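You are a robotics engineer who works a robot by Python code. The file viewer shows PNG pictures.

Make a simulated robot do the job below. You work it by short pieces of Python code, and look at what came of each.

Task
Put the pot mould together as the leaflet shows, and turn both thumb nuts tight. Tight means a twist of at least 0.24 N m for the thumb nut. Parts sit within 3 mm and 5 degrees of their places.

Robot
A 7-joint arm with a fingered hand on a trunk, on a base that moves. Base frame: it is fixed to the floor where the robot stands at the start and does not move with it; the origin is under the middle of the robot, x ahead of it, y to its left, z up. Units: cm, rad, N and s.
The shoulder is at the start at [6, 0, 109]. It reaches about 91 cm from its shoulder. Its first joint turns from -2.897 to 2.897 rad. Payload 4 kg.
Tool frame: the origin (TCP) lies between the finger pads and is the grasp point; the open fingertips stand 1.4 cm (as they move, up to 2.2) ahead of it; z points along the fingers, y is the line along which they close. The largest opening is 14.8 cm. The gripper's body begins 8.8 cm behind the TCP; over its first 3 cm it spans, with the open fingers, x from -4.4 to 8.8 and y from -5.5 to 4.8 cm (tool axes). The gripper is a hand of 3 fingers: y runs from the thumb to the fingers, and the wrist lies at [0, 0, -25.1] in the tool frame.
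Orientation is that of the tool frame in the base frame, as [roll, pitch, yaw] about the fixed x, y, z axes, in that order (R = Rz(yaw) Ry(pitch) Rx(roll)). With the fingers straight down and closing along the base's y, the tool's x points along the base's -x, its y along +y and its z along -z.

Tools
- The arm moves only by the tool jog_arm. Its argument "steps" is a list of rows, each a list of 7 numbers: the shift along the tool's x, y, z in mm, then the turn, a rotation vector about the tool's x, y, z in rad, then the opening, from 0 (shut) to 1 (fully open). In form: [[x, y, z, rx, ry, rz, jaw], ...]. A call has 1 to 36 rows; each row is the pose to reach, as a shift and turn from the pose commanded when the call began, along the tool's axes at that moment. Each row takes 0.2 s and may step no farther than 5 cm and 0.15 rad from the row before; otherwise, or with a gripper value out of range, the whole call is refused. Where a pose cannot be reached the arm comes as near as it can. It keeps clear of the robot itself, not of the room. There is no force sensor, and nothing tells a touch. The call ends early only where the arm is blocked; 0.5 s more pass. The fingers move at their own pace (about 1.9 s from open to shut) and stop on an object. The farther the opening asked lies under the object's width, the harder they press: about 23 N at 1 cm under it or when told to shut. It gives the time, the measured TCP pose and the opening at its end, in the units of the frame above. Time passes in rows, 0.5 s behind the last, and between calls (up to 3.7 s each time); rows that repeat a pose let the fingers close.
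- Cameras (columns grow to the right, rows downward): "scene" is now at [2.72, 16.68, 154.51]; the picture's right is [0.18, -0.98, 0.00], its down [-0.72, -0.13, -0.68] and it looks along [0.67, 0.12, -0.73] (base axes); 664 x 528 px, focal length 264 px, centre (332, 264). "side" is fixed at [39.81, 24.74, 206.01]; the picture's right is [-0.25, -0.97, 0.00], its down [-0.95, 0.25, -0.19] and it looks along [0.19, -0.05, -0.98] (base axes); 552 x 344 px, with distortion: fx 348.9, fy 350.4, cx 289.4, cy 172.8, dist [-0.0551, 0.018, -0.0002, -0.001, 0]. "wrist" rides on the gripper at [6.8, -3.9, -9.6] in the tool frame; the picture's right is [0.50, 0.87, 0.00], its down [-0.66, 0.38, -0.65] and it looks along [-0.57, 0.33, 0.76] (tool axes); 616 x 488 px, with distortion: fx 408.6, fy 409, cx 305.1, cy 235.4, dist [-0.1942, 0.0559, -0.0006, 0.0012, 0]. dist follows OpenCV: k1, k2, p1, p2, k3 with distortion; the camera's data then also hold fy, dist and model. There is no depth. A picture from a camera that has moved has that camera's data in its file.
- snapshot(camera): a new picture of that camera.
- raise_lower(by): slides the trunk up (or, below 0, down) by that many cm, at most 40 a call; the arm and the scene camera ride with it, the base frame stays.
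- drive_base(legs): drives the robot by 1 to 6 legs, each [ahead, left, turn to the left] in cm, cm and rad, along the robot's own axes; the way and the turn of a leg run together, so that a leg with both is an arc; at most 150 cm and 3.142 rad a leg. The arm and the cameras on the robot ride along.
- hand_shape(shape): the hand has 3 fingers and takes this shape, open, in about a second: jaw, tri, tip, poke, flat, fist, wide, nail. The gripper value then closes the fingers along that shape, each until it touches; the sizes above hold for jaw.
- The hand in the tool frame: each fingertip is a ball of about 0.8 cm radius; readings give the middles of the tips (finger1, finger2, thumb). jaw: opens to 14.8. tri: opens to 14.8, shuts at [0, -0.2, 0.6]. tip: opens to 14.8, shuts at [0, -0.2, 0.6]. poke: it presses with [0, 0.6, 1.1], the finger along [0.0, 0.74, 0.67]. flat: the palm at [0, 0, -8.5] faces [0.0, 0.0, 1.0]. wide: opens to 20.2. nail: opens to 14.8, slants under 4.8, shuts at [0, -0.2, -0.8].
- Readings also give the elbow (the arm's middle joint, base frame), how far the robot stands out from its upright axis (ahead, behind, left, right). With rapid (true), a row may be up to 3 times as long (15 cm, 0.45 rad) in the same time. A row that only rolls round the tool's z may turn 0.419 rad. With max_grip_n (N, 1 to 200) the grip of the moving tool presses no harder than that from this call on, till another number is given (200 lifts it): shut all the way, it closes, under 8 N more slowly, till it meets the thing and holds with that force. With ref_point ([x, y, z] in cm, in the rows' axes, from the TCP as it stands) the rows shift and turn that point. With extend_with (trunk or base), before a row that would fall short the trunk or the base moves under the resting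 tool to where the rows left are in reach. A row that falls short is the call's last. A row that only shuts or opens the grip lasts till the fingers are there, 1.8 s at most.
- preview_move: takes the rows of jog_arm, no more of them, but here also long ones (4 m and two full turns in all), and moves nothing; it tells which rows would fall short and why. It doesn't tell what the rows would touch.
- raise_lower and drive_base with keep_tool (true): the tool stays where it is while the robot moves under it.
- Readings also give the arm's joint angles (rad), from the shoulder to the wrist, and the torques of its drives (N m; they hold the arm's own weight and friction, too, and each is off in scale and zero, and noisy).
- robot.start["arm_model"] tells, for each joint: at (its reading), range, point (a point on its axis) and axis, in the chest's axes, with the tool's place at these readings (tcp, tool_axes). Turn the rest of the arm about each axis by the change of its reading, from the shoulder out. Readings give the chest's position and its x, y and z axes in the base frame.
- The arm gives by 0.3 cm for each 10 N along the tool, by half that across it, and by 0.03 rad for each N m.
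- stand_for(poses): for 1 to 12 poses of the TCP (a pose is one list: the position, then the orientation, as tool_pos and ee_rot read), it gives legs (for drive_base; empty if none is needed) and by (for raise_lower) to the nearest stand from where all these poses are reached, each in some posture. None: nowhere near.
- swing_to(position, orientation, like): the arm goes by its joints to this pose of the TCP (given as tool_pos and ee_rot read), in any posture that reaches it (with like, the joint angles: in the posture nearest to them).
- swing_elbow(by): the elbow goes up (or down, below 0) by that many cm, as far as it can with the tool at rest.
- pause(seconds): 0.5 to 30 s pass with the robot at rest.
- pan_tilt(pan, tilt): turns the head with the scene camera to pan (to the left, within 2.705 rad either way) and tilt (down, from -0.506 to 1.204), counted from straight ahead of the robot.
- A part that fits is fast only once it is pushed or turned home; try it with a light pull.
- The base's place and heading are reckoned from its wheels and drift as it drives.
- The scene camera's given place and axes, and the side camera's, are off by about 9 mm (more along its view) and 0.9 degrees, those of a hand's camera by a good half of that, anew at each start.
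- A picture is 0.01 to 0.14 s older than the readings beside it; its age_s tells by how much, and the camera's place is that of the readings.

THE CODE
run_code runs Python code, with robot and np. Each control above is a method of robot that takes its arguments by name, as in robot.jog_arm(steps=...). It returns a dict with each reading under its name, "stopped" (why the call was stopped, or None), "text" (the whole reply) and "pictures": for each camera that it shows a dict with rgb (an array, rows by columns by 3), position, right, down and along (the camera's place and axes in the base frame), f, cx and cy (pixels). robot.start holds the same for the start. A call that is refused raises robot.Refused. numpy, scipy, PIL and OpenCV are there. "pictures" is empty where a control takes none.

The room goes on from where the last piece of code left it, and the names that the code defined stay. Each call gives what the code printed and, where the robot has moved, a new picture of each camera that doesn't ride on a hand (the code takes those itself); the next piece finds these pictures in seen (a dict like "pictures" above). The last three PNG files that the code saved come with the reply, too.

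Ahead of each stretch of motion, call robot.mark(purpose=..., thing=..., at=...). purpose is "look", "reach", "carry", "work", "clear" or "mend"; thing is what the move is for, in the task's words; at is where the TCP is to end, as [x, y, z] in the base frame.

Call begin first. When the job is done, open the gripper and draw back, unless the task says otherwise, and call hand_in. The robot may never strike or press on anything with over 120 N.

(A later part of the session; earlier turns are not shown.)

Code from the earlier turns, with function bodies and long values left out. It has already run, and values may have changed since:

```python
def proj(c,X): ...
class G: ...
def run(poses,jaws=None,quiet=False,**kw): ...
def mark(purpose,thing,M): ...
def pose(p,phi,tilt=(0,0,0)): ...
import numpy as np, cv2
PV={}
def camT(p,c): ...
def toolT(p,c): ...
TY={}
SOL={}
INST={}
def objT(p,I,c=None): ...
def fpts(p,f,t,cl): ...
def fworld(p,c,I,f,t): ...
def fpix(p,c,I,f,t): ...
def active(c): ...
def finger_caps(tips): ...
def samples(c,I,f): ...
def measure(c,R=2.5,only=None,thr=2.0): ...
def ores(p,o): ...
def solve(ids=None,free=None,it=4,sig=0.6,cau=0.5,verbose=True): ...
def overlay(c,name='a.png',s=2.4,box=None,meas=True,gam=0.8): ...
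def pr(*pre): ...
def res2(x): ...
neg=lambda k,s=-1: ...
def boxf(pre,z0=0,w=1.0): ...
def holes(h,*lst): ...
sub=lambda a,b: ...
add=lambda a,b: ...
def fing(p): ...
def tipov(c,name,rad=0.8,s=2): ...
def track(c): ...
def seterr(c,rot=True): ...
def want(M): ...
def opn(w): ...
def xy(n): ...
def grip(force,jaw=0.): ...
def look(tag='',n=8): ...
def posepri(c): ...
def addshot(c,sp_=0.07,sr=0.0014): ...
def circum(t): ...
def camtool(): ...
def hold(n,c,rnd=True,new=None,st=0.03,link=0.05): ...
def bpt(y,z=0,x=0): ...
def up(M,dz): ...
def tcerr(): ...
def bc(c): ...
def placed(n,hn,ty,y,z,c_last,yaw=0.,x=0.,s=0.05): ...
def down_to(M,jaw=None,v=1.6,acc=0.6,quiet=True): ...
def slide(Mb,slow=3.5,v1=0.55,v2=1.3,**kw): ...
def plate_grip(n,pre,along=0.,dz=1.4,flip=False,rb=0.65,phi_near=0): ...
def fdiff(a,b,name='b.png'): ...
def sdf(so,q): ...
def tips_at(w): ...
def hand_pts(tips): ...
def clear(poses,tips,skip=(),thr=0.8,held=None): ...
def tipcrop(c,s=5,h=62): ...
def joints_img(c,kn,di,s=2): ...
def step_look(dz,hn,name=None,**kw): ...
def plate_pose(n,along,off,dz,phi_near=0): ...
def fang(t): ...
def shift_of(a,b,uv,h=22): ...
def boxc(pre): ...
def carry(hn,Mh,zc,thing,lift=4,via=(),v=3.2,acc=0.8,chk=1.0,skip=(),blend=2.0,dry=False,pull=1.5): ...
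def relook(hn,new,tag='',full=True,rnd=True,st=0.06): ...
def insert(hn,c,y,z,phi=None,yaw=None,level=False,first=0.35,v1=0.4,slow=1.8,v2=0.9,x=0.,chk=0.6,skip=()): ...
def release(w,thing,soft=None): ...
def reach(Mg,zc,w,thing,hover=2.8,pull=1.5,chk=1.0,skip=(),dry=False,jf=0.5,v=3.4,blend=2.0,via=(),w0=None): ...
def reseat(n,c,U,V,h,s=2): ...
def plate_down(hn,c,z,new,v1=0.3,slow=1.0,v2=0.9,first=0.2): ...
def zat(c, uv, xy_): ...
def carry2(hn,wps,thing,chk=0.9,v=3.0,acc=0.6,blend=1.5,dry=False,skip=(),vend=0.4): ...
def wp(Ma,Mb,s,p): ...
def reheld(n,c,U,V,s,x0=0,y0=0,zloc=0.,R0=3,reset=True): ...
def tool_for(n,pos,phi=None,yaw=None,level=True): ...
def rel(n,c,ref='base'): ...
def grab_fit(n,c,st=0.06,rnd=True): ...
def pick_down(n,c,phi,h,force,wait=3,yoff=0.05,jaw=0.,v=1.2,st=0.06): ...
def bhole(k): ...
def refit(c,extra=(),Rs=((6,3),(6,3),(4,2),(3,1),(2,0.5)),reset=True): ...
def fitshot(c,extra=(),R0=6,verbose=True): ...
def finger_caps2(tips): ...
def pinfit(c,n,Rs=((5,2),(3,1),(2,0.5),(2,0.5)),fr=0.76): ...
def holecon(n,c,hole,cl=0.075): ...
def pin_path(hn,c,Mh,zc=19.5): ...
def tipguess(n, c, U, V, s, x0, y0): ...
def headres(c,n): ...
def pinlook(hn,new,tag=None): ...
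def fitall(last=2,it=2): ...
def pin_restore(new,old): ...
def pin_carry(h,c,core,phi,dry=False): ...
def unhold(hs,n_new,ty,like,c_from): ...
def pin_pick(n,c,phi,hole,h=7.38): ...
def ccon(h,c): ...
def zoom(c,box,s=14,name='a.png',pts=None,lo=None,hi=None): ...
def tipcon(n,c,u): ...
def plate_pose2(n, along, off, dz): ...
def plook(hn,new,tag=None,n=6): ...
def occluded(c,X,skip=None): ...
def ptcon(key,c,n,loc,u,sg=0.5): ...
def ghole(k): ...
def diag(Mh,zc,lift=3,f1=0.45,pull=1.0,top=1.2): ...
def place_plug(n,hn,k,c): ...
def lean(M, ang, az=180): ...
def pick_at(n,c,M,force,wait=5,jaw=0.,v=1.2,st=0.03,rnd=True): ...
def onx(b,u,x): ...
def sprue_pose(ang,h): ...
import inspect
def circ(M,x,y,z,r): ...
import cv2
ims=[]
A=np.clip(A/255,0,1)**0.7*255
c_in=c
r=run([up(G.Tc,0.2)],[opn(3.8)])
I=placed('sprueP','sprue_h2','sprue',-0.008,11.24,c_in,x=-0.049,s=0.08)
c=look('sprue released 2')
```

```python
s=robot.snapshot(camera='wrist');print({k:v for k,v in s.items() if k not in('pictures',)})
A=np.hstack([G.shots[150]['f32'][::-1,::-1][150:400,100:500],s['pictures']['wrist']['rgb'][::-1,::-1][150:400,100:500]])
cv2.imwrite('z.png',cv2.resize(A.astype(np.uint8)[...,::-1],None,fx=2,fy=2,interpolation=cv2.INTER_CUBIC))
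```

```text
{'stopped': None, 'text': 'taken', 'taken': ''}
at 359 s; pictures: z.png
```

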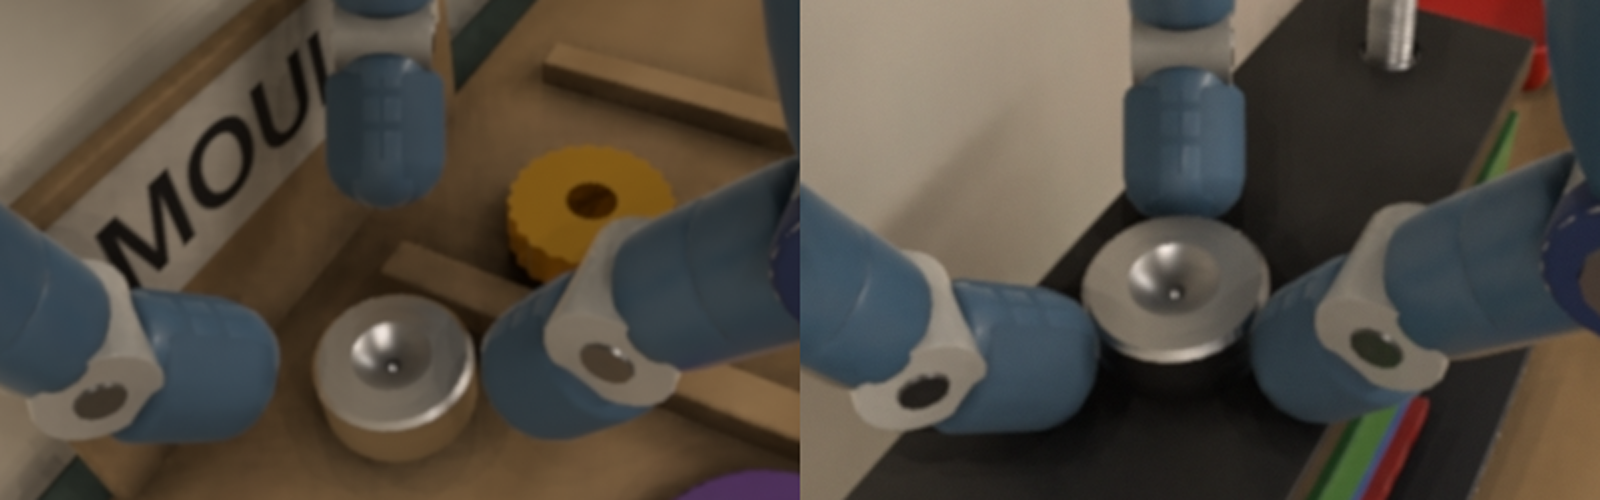

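```python
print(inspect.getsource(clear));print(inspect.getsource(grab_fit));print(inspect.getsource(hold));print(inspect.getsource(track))
tcerr();print(G.e,PV['zt'])
Mg=want(pose([*xy('ring'),PV['zt']+1.3],-60));print(Mg.round(3))
reach(Mg,104.5,5.9,'purple ring',hover=2.4,jf=0.0,dry=True,chk=0.7)
```

```text
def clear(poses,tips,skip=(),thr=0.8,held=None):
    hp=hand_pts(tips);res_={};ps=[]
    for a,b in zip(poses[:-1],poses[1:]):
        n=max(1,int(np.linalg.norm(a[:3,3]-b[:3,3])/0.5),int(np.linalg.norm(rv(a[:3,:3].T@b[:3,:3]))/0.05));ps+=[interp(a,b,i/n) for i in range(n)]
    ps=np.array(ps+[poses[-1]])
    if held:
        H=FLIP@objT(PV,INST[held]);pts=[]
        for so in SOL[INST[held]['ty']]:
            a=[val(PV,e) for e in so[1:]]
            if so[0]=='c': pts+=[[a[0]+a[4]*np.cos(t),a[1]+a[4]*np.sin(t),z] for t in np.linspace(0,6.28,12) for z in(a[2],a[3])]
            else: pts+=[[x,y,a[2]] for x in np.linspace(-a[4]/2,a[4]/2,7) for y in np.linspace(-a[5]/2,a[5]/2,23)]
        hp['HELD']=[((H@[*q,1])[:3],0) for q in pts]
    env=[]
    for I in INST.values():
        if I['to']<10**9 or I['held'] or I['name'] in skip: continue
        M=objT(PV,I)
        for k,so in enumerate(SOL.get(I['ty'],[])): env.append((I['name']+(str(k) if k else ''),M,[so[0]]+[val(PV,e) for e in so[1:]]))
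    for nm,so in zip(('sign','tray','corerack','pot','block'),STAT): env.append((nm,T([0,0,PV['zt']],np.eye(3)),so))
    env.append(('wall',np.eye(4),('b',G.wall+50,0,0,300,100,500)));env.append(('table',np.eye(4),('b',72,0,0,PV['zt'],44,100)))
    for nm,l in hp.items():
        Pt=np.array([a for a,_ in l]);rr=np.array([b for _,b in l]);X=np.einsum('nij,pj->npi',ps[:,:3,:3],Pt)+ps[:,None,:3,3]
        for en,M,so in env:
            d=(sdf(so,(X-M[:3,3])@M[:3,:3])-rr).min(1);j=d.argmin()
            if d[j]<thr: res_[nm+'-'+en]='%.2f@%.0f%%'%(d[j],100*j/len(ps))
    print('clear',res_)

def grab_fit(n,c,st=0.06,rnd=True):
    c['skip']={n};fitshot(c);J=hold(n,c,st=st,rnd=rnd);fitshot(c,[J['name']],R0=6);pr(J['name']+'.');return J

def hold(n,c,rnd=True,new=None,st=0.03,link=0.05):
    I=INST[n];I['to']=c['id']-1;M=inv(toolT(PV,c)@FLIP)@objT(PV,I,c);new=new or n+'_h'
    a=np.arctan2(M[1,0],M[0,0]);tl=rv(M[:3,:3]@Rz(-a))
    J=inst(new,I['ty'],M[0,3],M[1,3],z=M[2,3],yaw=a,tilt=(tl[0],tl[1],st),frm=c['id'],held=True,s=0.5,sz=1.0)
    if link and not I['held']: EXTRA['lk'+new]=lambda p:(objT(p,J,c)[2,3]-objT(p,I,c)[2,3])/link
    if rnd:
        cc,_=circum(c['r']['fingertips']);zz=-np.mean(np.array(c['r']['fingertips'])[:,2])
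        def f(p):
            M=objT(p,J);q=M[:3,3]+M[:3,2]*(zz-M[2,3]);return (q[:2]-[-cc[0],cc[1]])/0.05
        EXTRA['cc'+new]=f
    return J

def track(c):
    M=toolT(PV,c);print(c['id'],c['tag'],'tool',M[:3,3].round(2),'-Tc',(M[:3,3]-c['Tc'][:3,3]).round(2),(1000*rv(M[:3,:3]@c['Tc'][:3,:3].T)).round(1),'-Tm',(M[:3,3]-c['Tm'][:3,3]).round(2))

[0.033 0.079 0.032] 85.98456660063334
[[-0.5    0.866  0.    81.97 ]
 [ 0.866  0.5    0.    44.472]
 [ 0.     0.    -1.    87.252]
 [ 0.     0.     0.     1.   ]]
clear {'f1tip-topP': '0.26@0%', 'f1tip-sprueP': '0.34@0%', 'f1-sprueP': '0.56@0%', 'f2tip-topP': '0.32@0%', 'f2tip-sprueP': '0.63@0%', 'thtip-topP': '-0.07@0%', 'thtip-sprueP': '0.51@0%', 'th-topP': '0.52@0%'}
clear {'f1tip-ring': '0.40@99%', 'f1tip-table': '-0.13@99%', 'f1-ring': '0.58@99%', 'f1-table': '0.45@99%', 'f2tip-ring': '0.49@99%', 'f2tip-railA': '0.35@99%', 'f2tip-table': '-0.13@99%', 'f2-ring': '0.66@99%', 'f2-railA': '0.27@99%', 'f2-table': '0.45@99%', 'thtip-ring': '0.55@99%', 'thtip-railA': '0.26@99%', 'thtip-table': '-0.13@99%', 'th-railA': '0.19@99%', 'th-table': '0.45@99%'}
at 359 s; pictures: none, as the robot has not moved
```

```python
reach(Mg,104.5,5.8,'purple ring',hover=2.4,jf=0.6,chk=0.2)
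c=look('ring hover');fitshot(c);fitall(1,2);track(c);pr('ring');pr('ri_');overlay(c,'ov.png',2)
```

```text
clear {'thtip-topP': '-0.07@0%'}
clear {'f1tip-table': '-0.13@99%', 'f2tip-table': '-0.13@99%', 'thtip-table': '-0.13@99%'}
 t 363.1 pos [82.09 44.6  89.63] err [ 0.12  0.12 -0.02] [-0.     0.003 -0.002] w 5.8 tips [[3.16, 1.76, 0.57], [-3.17, 1.79, 0.64], [0.02, -3.71, 0.61]] stop None
fit n 46261 median 0.24 px >1px 0.09
156 ring hover tool [82.13 44.56 89.6 ] -Tc [ 0.16  0.09 -0.06] [-0.8  3.1 -0.6] -Tm [ 0.05 -0.04 -0.03]
ring .x=82.003(13) .y=44.555(13) .a=0.005(98)
ri_ r=2.473(4) ri=1.435(4) h=0.955(8)
at 363 s; pictures: scene, side, ov.png
```

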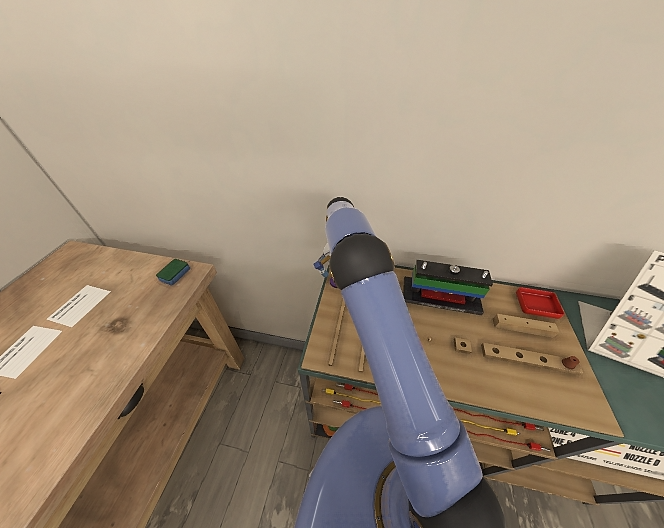

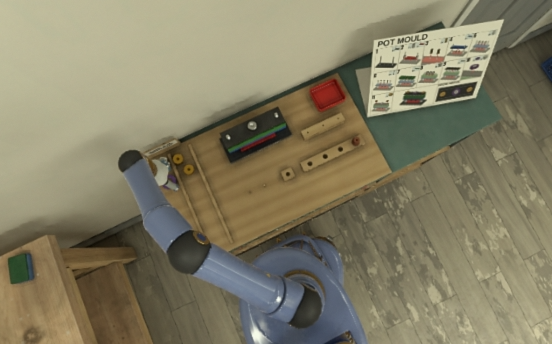

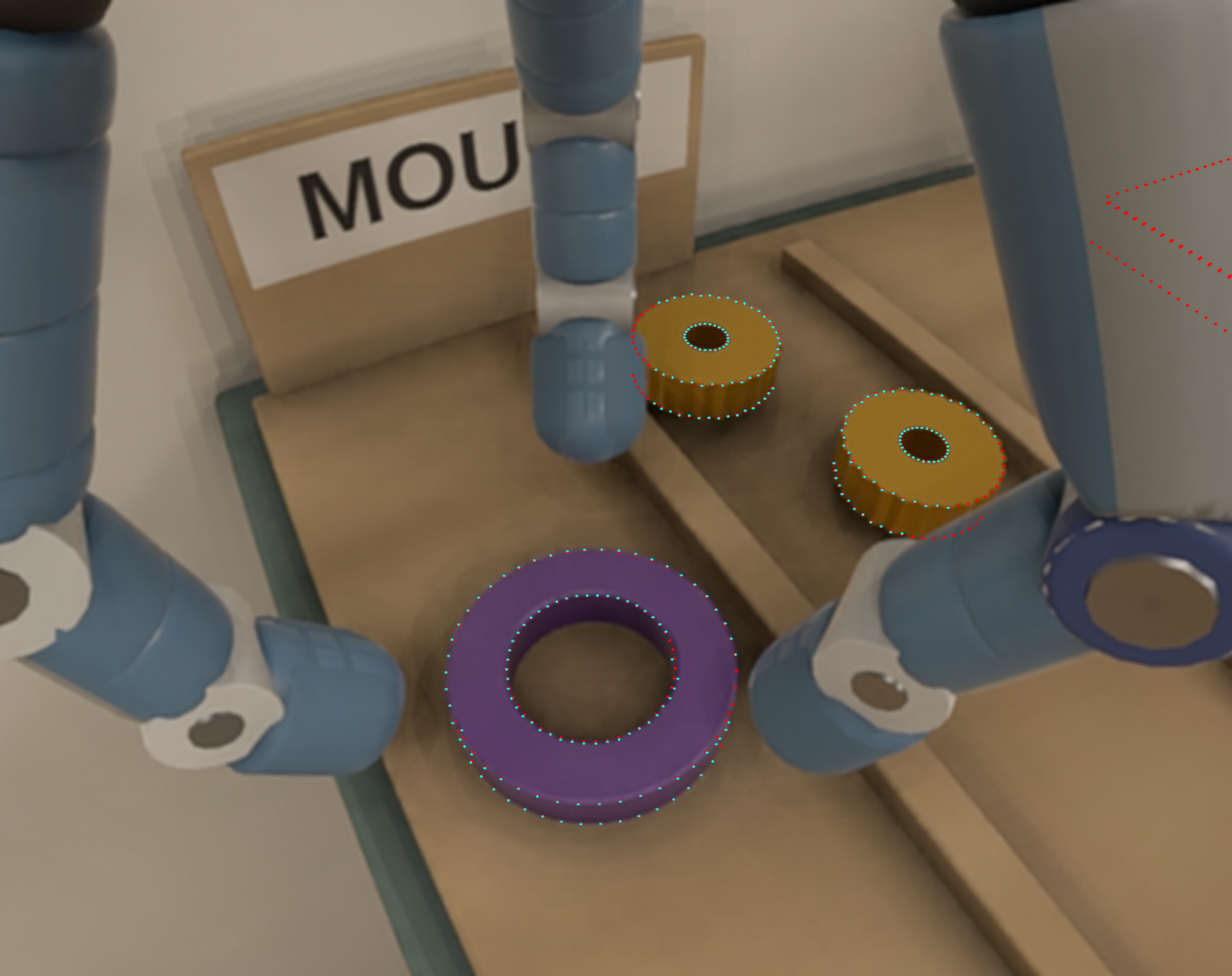

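```python
zoom(c,(210,260,380,420),s=6,name='z.png')
c_h=c
c=pick_down('ring',c,-60,1.2,7,wait=5,yoff=0.03,st=0.03);track(c);print(c['r']['joint torques']);overlay(c,'ov.png',2)
```

```text
t 366.4 pos [81.95 44.64 87.31] err [0.14 0.19 0.07] [ 0.003 -0.001 -0.002] w 4.67 tips [[2.72, 1.54, 0.48], [-2.64, 1.6, 0.48], [-0.03, -2.92, 0.5]] stop None
ring_h. x=0.000(15) y=0.204(11) z=-1.304(21) a=1.052(100) tx=0.006(7) ty=-0.010(6)
157 ring grip tool [82.01 44.6  87.33] -Tc [0.2  0.15 0.09] [ 1.2 -1.5 -0.8] -Tm [ 0.06 -0.04  0.02]
[-0.33, -12.45, -1.55, -6.38, -0.12, 0.17, -0.08]
at 366 s; pictures: scene, side, z.png, ov.png
```

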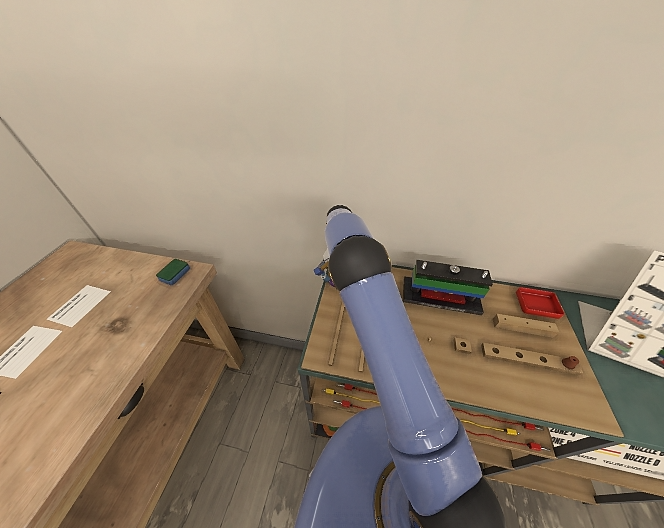

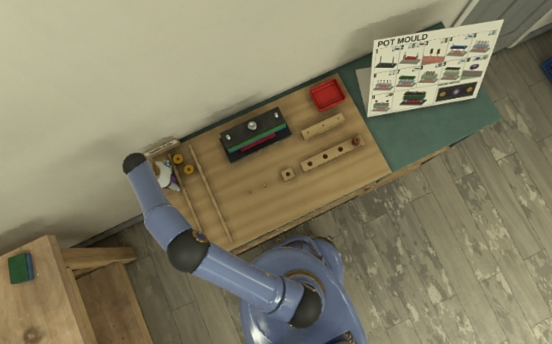

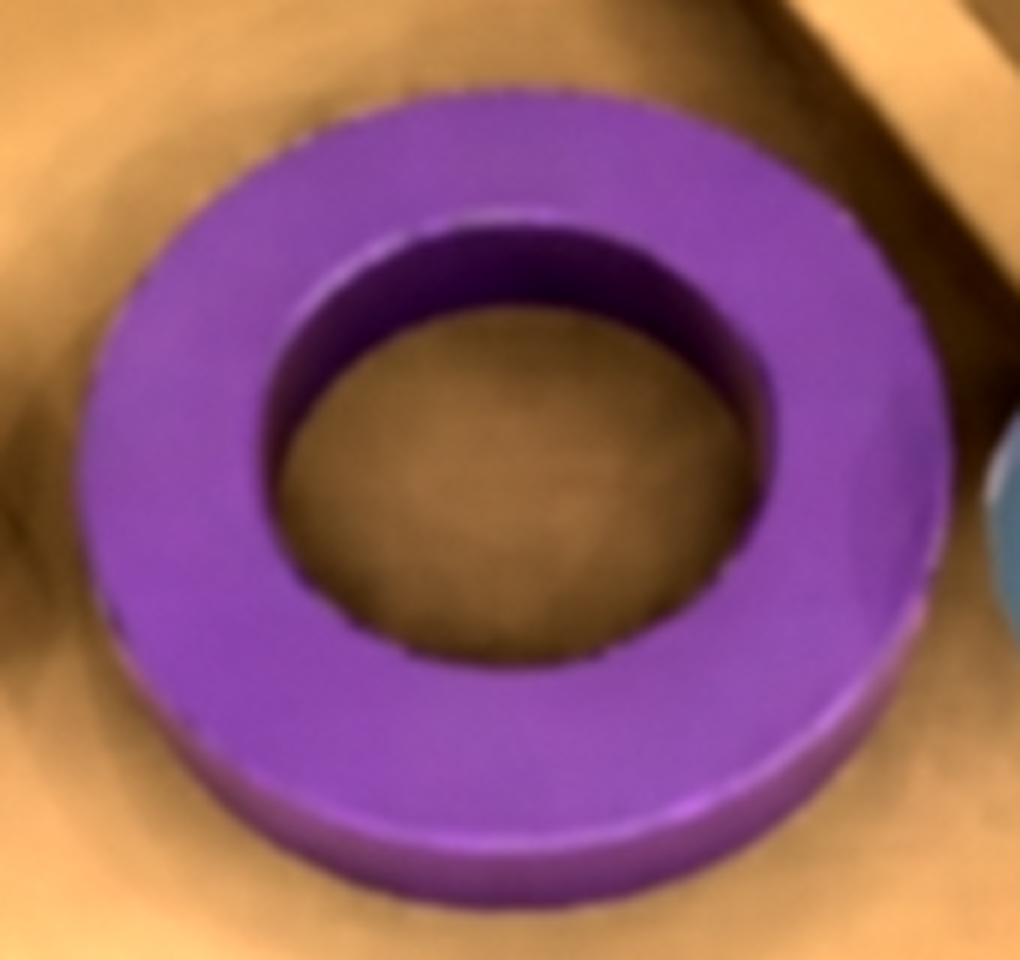

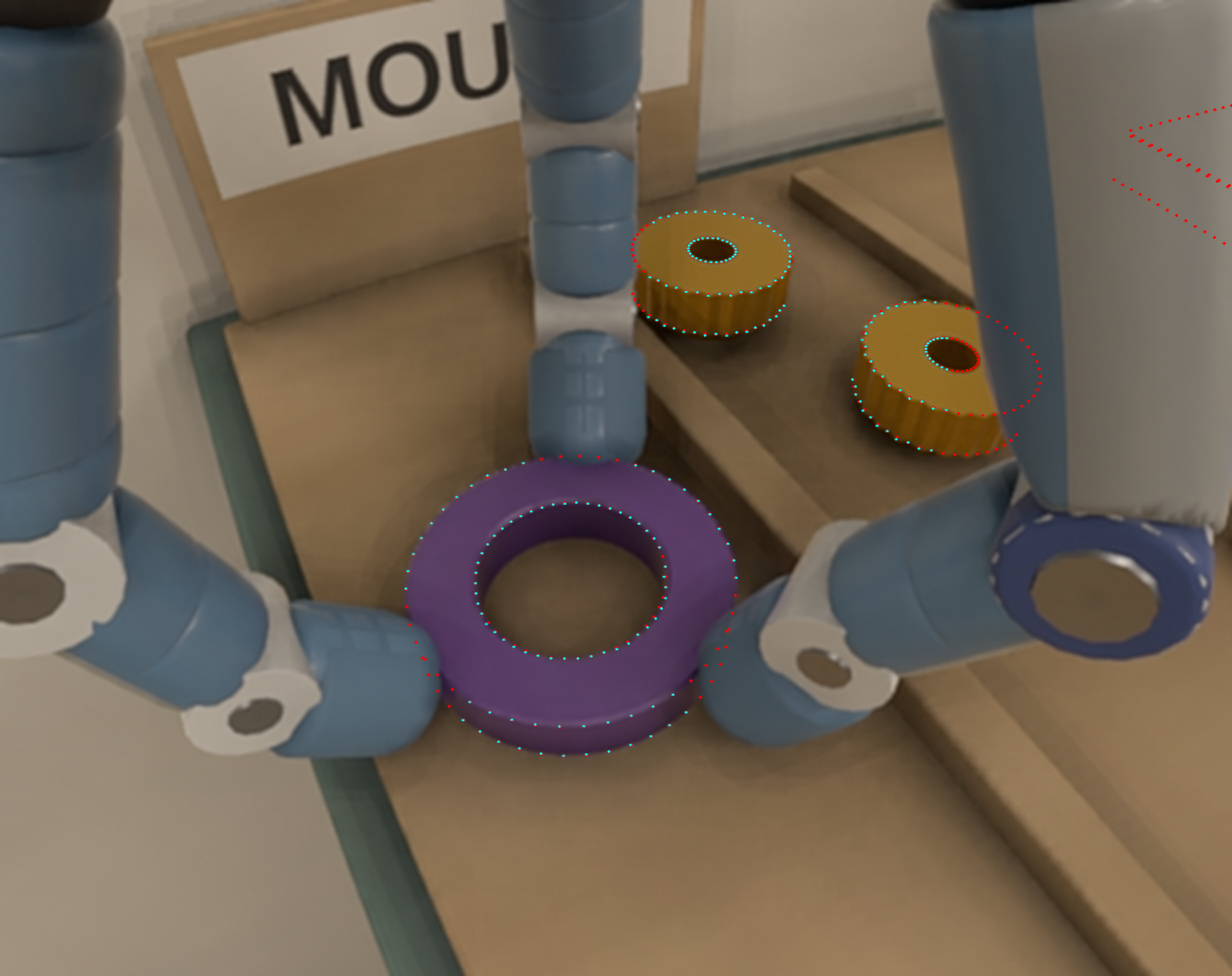

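```python
mark('carry','purple ring',pose([*bpt(-0.01,13.9,-0.05)[:2],PV['zt']+15.2],-90))
c_g=c
A=G.Tc.copy();r=run([up(A,s) for s in (0.25,0.7,1.2)])
c=relook('ring_h','ring_h2',full=False,st=0.04);overlay(c,'ov.png',2)
```

```text
t 367.4 pos [81.86 44.54 88.45] err [0.04 0.09 0.01] [ 0.003 -0.    -0.002] w 4.64 tips [[2.72, 1.54, 0.48], [-2.69, 1.46, 0.48], [-0.03, -2.92, 0.5]] stop None
158 ring_h2 tool [81.81 44.64 88.42] -Tc [-0.    0.18 -0.02] [ 1.3  0.7 -1.6] -Tm [-0.05  0.1  -0.03]
ring_h2. x=-0.040(21) y=0.167(15) z=-1.249(28) a=1.052(100) tx=0.006(8) ty=0.002(8)
ring_h2 in base [-1.438 34.327  1.191] anchor  rot [ 0.007 -0.004] yaw 0.0168
at 367 s; pictures: scene, side, ov.png
```

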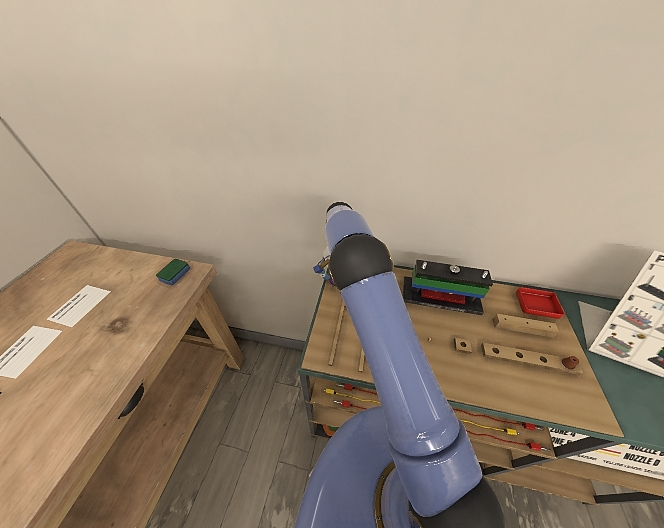

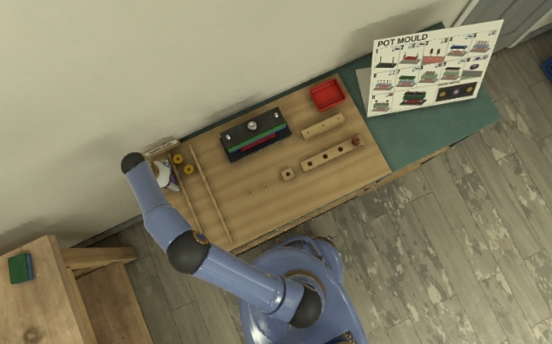

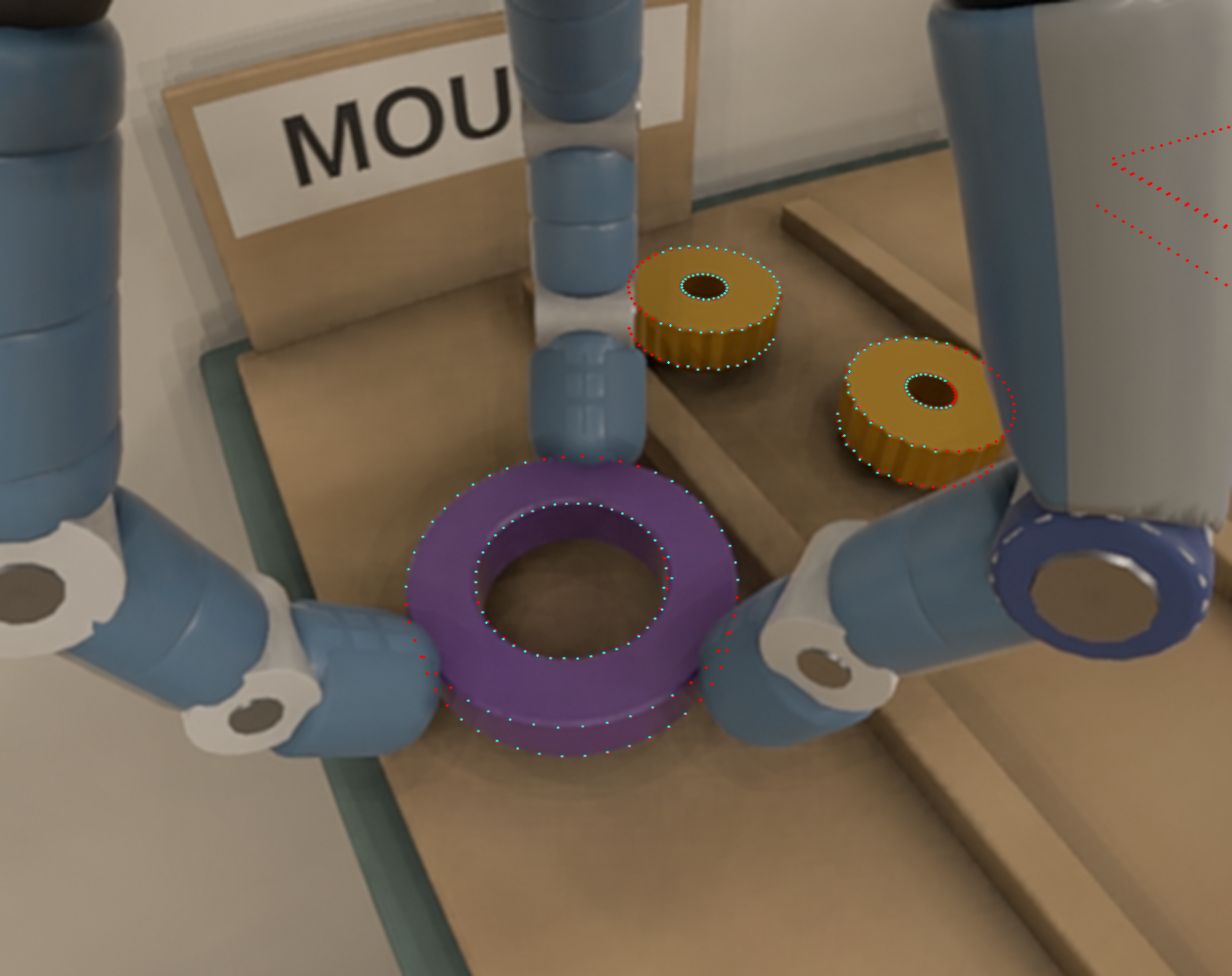

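```python
def purple(c):
    f=c['f32'][::-1,::-1].astype(np.float32);return np.clip(((f[...,2]-f[...,1])/(f.sum(2)+20)-0.0)/0.12,0,1)
def shift(a,b,box):
    x0,y0,x1,y1=box;A=cv2.GaussianBlur(a,(0,0),1.0)[y0:y1,x0:x1].copy();B=cv2.GaussianBlur(b,(0,0),1.0)[y0:y1,x0:x1].copy()
    Wm=np.eye(2,3,dtype=np.float32);cc,Wm=cv2.findTransformECC(A,B,Wm,cv2.MOTION_TRANSLATION,(3,200,1e-6),None,1);return Wm[:,2].round(2),round(cc,3)
pa,pb=purple(c_g),purple(c)
for nm,box in dict(innerfar=(250,245,320,280),innernear=(250,310,325,340),outernear=(240,360,330,390),left=(195,250,230,300),right=(345,250,380,290)).items(): print(nm,shift(pa,pb,box))
ga,gb=[x['f32'][::-1,::-1].astype(np.float32)[...,2]-x['f32'][::-1,::-1].astype(np.float32)[...,0] for x in (c_g,c)]
for nm,box in dict(f2=(260,165,330,235),f1=(140,295,225,385),th=(345,285,440,380)).items(): print(nm,shift(ga,gb,box))
tcerr()
Mh=want(tool_for('ring_h2',bpt(PV['sprueP.y'],13.95,PV['sprueP.x']),phi=-90,level=True));print(Mh.round(3))
wps=diag(Mh,103.6,lift=3,f1=0.45);print([w_[:3,3].round(1) for w_ in wps])
carry2('ring_h2',wps,'purple ring',dry=True)
```

```text
innerfar (array([0.96, 0.46], dtype=float32), 0.998)
innernear (array([ 0.42, -0.16], dtype=float32), 0.995)
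outernear (array([0.03, 0.36], dtype=float32), 0.999)
left (array([ 0.35, -0.3 ], dtype=float32), 0.991)
right (array([0.82, 0.99], dtype=float32), 1.0)
f2 (array([ 0.01, -0.4 ], dtype=float32), 0.962)
f1 (array([ 0.34, -0.26], dtype=float32), 0.994)
th (array([0.23, 0.09], dtype=float32), 0.992)
[[ -0.      1.     -0.006  82.668]
 [  1.     -0.     -0.002  10.263]
 [ -0.002  -0.006  -1.    101.154]
 [  0.      0.      0.      1.   ]]
[array([81.8, 44.5, 91.4]), array([ 82.2,  29.1, 102.6]), array([ 82.6,  11.3, 103.6]), array([ 82.7,  10.3, 102.4]), array([ 82.7,  10.3, 101.2])]
clear {}
at 367 s; pictures: none, as the robot has not moved
```

```python
wps=diag(Mh,103.2,lift=3,f1=0.45,top=1.0)
carry2('ring_h2',wps,'purple ring',v=2.8,acc=0.55)
c=look('ring_h3');hold('ring_h2',c,new='ring_h3',st=0.04);c['skip']={'sprueP'};fitshot(c,['ring_h3']);track(c);pr('ring_h3.');rel('ring_h3',c);overlay(c,'ov.png',2)
```

```text
clear {}
 t 371.7 pos [ 82.71  10.32 101.09] err [ 0.04  0.06 -0.06] [-0.004  0.     0.004] w 4.53 tips [[2.7, 1.52, 0.58], [-2.82, 1.5, 0.55], [-0.03, -2.92, 0.5]] stop None
159 ring_h3 tool [ 82.64  10.32 100.98] -Tc [-0.03  0.05 -0.17] [-3.6  1.6  5.2] -Tm [-0.07 -0.01 -0.11]
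ring_h3. x=0.001(19) y=0.134(14) z=-1.335(30) a=1.100(94) tx=-0.014(7) ty=-0.011(7)
ring_h3 in base [-0.14  -0.105 13.665] anchor  rot [-0.017  0.021] yaw -0.4524
at 372 s; pictures: scene, side, ov.png
```

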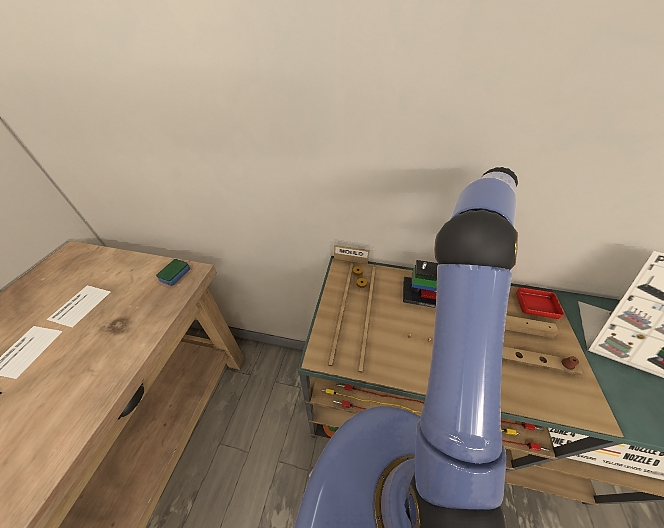

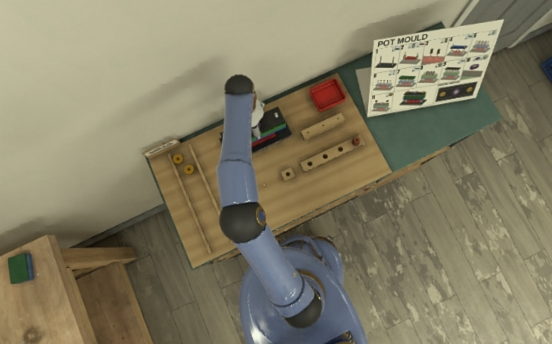

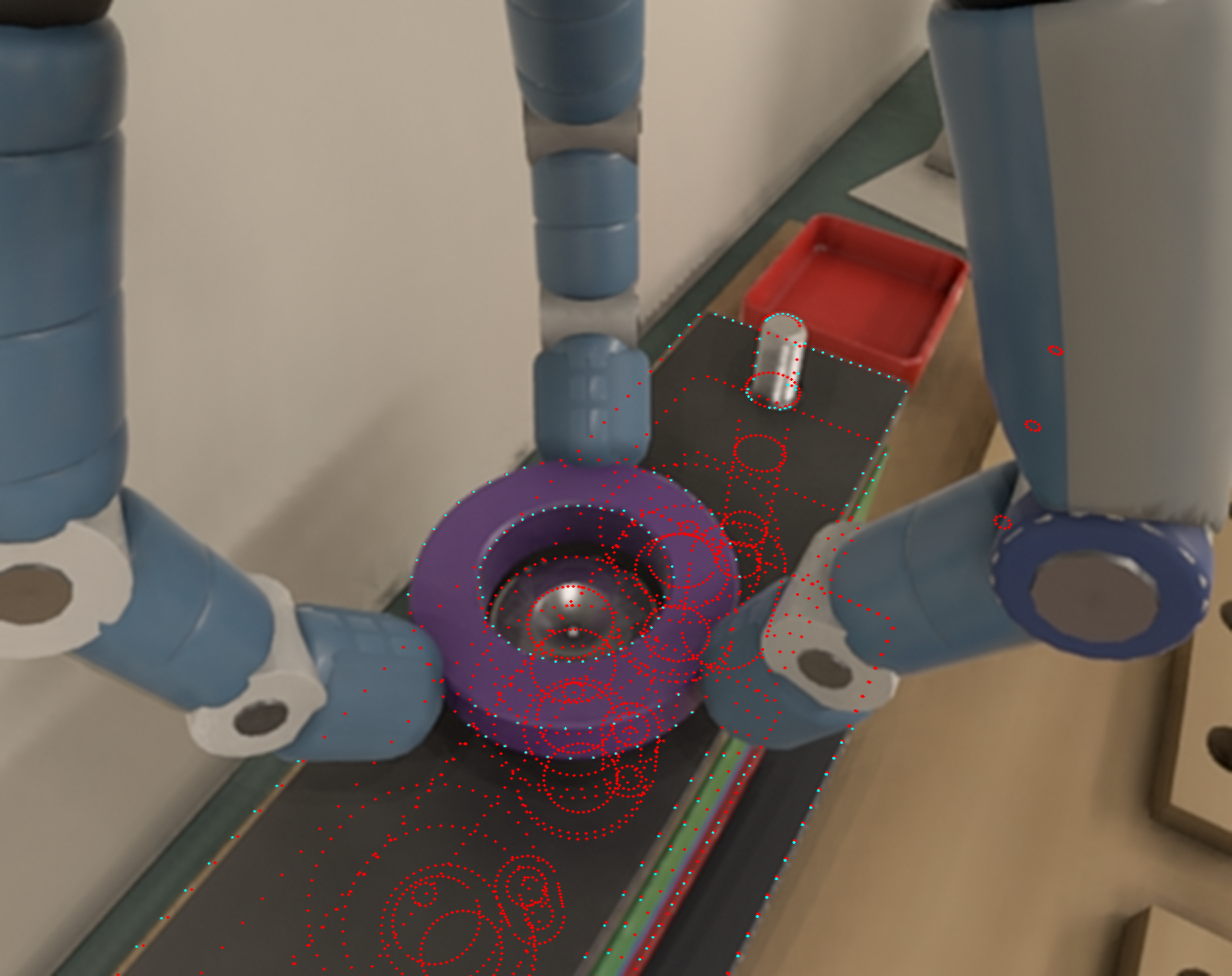

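```python
fitall(1,2);track(c);pr('ring_h3.');pr('sprueP.');pr('topP.');rel('ring_h3',c)
cb=bc(c);Mr=objT(PV,INST['ring_h3'],c);Ms=objT(PV,INST['sprueP'],c)
pts=np.vstack([proj(cb,circ(Mr,0,0,0,PV['ri_ri'])),proj(cb,circ(Mr,0,0,PV['ri_h'],PV['ri_ri'])),proj(cb,circ(Ms,0,0,PV['su_h'],PV['su_rf'])),proj(cb,circ(Ms,0,0,PV['su_h']-0.126,PV['su_r']))])
zoom(c,(230,240,345,345),s=9,name='z.png',pts=pts,lo=0,hi=130)
zoom(c,(230,240,345,345),s=9,name='z2.png',lo=0,hi=130)
```

```text
fit n 46919 median 0.24 px >1px 0.09
159 ring_h3 tool [ 82.63  10.39 101.07] -Tc [-0.03  0.13 -0.08] [-2.7  1.1  4.5] -Tm [-0.08  0.07 -0.02]
ring_h3. x=0.009(26) y=0.141(19) z=-1.348(52) a=1.112(85) tx=-0.015(7) ty=-0.009(7)
sprueP. x=-0.046(32) y=-0.041(37) z=11.333(59) a=0.000(5)
topP. x=-0.052(8) y=-0.015(22) z=11.142(27) a=-0.003(1) tx=-0.004(1) ty=0.004(3)
ring_h3 in base [-0.136 -0.035 13.734] anchor  rot [-0.015  0.022] yaw -0.4405
at 372 s; pictures: z.png, z2.png
```

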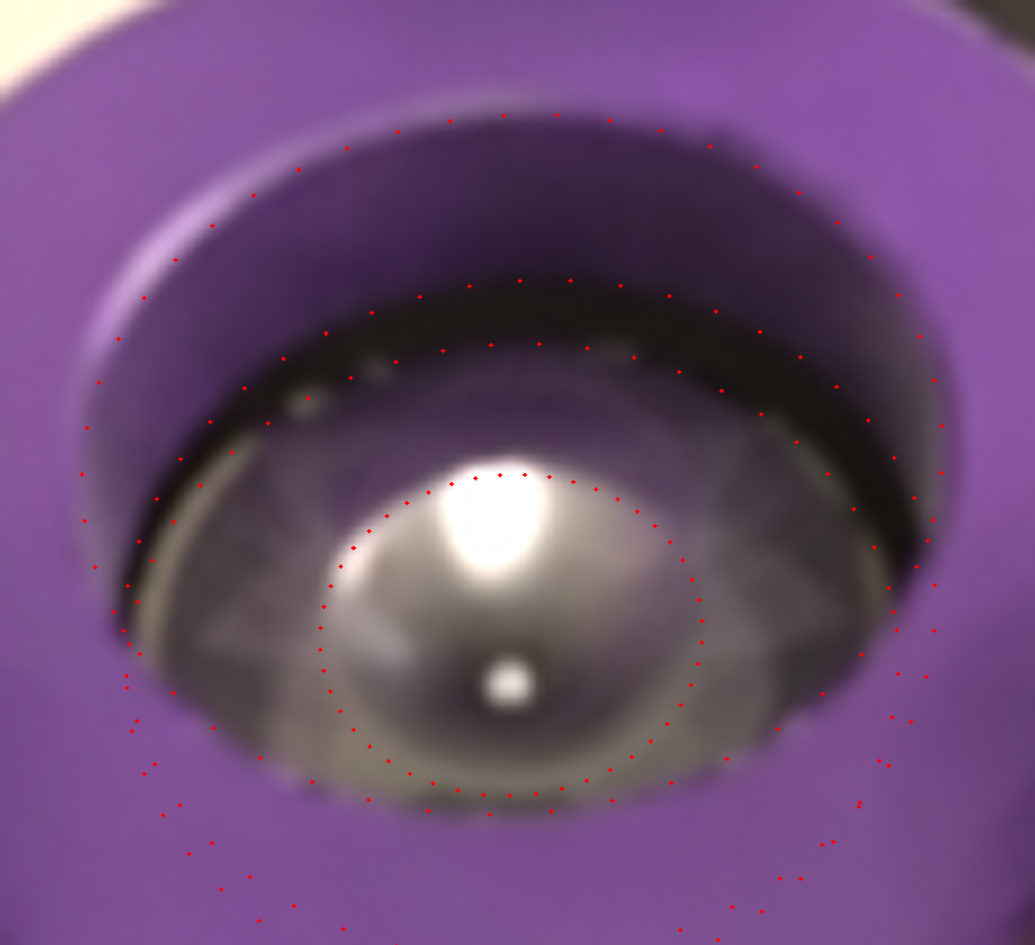

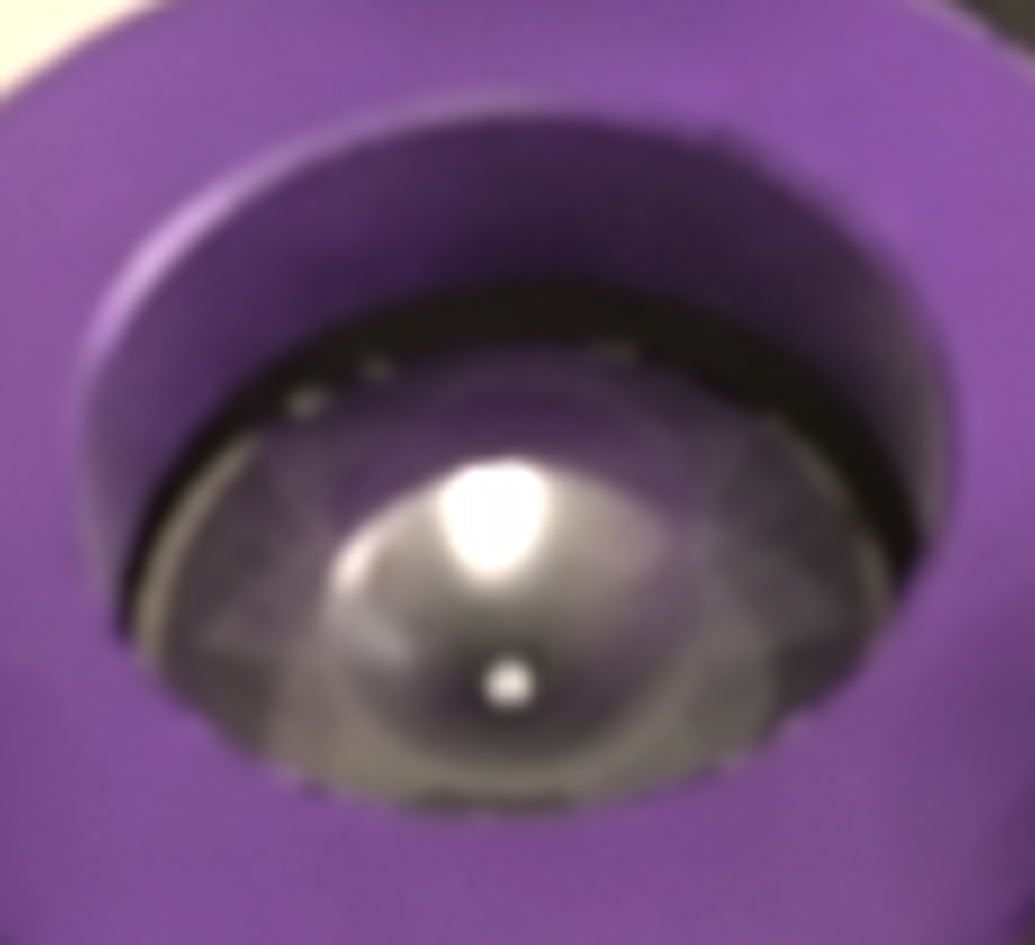

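```python
print([ (k,round(v,3)) for k,v in PV.items() if k.startswith('to')])
mark('carry','purple ring',up(G.Tc,-1.6))
r=insert('ring_h3',c,PV['sprueP.y'],12.13,phi=-90,x=PV['sprueP.x'],level=True,first=0.12,v1=0.22,slow=0.7,v2=0.4,chk=0.1)
print(r['joint torques'])
c=look('ring_h4');hold('ring_h3',c,new='ring_h4',st=0.04);c['skip']={'sprueP'};fitshot(c,['ring_h4']);track(c);pr('ring_h4.');rel('ring_h4',c);overlay(c,'ov.png',2)
```

```text
[('top.x', np.float64(57.925)), ('top.y', np.float64(23.937)), ('top.z', np.float64(86.43)), ('top.a', np.float64(-0.015)), ('top.tx', np.float64(0.042)), ('top.ty', np.float64(-0.001)), ('top_h.x', np.float64(-0.076)), ('top_h.y', np.float64(-1.273)), ('top_h.z', np.float64(-1.114)), ('top_h.a', np.float64(1.568)), ('top_h.tx', np.float64(-0.002)), ('top_h.ty', np.float64(0.04)), ('top_h2.x', np.float64(-0.094)), ('top_h2.y', np.float64(-1.322)), ('top_h2.z', np.float64(-1.093)), ('top_h2.a', np.float64(1.567)), ('top_h2.tx', np.float64(0.001)), ('top_h2.ty', np.float64(0.036)), ('top_h3.x', np.float64(-0.083)), ('top_h3.y', np.float64(-1.31)), ('top_h3.z', np.float64(-1.151)), ('top_h3.a', np.float64(1.564)), ('top_h3.tx', np.float64(0.001)), ('top_h3.ty', np.float64(0.031)), ('top_h4.x', np.float64(-0.055)), ('top_h4.y', np.float64(-1.301)), ('top_h4.z', np.float64(-1.218)), ('top_h4.a', np.float64(1.564)), ('top_h4.tx', np.float64(-0.001)), ('top_h4.ty', np.float64(0.036)), ('top_h5.x', np.float64(-0.119)), ('top_h5.y', np.float64(-1.344)), ('top_h5.z', np.float64(-1.074)), ('top_h5.a', np.float64(1.57)), ('top_h5.tx', np.float64(-0.008)), ('top_h5.ty', np.float64(0.033)), ('topP.x', np.float64(-0.052)), ('topP.y', np.float64(-0.015)), ('topP.z', np.float64(11.142)), ('topP.a', np.float64(-0.003)), ('topP.tx', np.float64(-0.004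)), ('topP.ty', np.float64(0.004))]
clear {'f2tip-topP': '0.09@67%'}
 t 373.7 pos [82.83 10.35 99.59] err [0.1  0.11 0.04] [-0.005 -0.003 -0.001] w 4.52 tips [[2.7, 1.52, 0.58], [-2.82, 1.5, 0.55], [0.01, -2.9, 0.55]] stop None
[-0.31, -12.11, -2.31, -8.25, -0.03, -0.28, -0.07]
160 ring_h4 tool [82.77 10.37 99.64] -Tc [0.05 0.13 0.1 ] [-4.4 -0.5  1.5] -Tm [-0.05  0.02  0.05]
ring_h4. x=-0.003(21) y=0.123(15) z=-1.329(32) a=1.061(95) tx=-0.027(7) ty=-0.013(7)
ring_h4 in base [ 0.017 -0.031 12.33 ] anchor  rot [-0.006  0.011] yaw -0.4994
at 374 s; pictures: scene, side, ov.png
```

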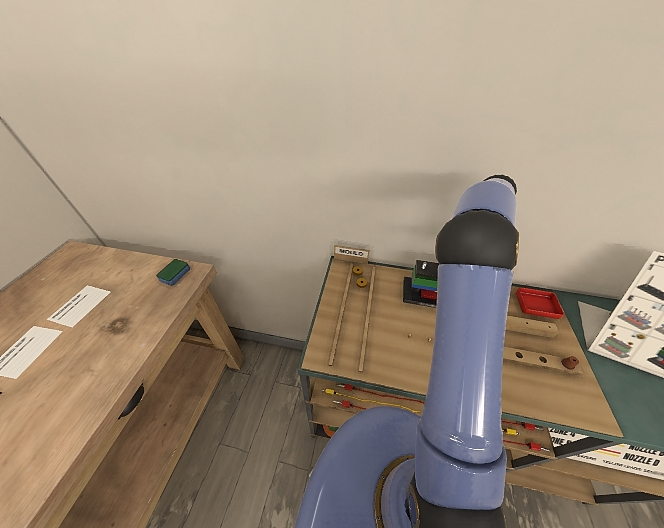

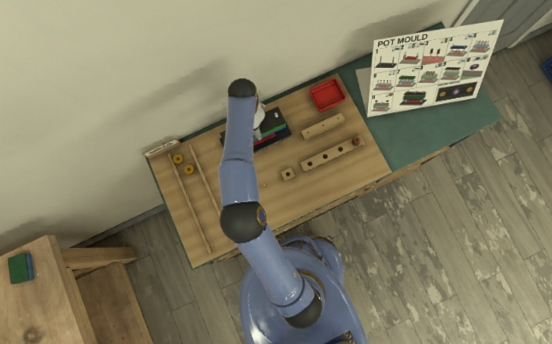

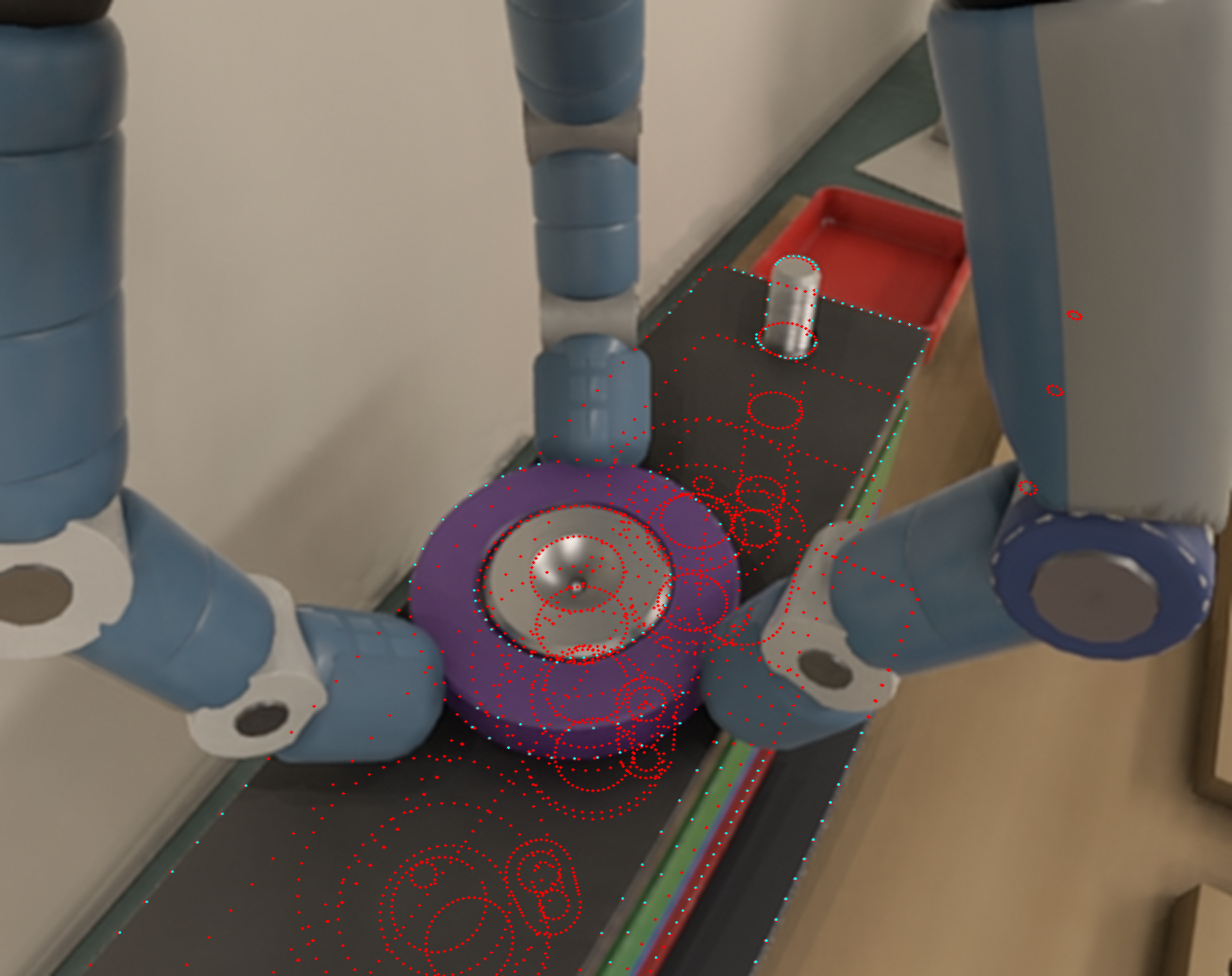

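```python
c_in=c
r=run([up(G.Tc,-0.2)]);print(r['joint torques'])
release(5.8,'purple ring');print(G.last['grip_width'])
c=look('ring released')
I=placed('ringP','ring_h4','ring',PV['sprueP.y'],12.12,c_in,x=PV['sprueP.x'],s=0.08)
fitshot(c,['ringP']);fitall(1,2);track(c);pr('ringP.');pr('sprueP.');pr('topP.');overlay(c,'ov.png',2)
zoom(c,(190,215,385,395),s=5,name='z.png')
```

```text
t 374.1 pos [82.83 10.34 99.56] err [0.11 0.1  0.21] [-0.006 -0.004 -0.   ] w 4.53 tips [[2.7, 1.52, 0.58], [-2.82, 1.5, 0.55], [0.02, -2.87, 0.54]] stop None
[-0.56, -10.04, -1.72, -5.81, -0.05, -0.17, -0.08]
6.07
fit n 47440 median 0.24 px >1px 0.09
161 ring released tool [82.75 10.39 99.5 ] -Tc [0.02 0.16 0.15] [-5.9 -3.7  0.9] -Tm [0.01 0.18 0.06]
ringP. x=-0.101(16) y=0.015(27) z=12.257(37) a=0.000(5)
sprueP. x=-0.033(25) y=-0.057(32) z=11.307(51) a=-0.000(5)
topP. x=-0.050(8) y=-0.014(21) z=11.130(26) a=-0.004(1) tx=-0.004(1) ty=0.004(2)
at 376 s; pictures: scene, side, ov.png, z.png
```

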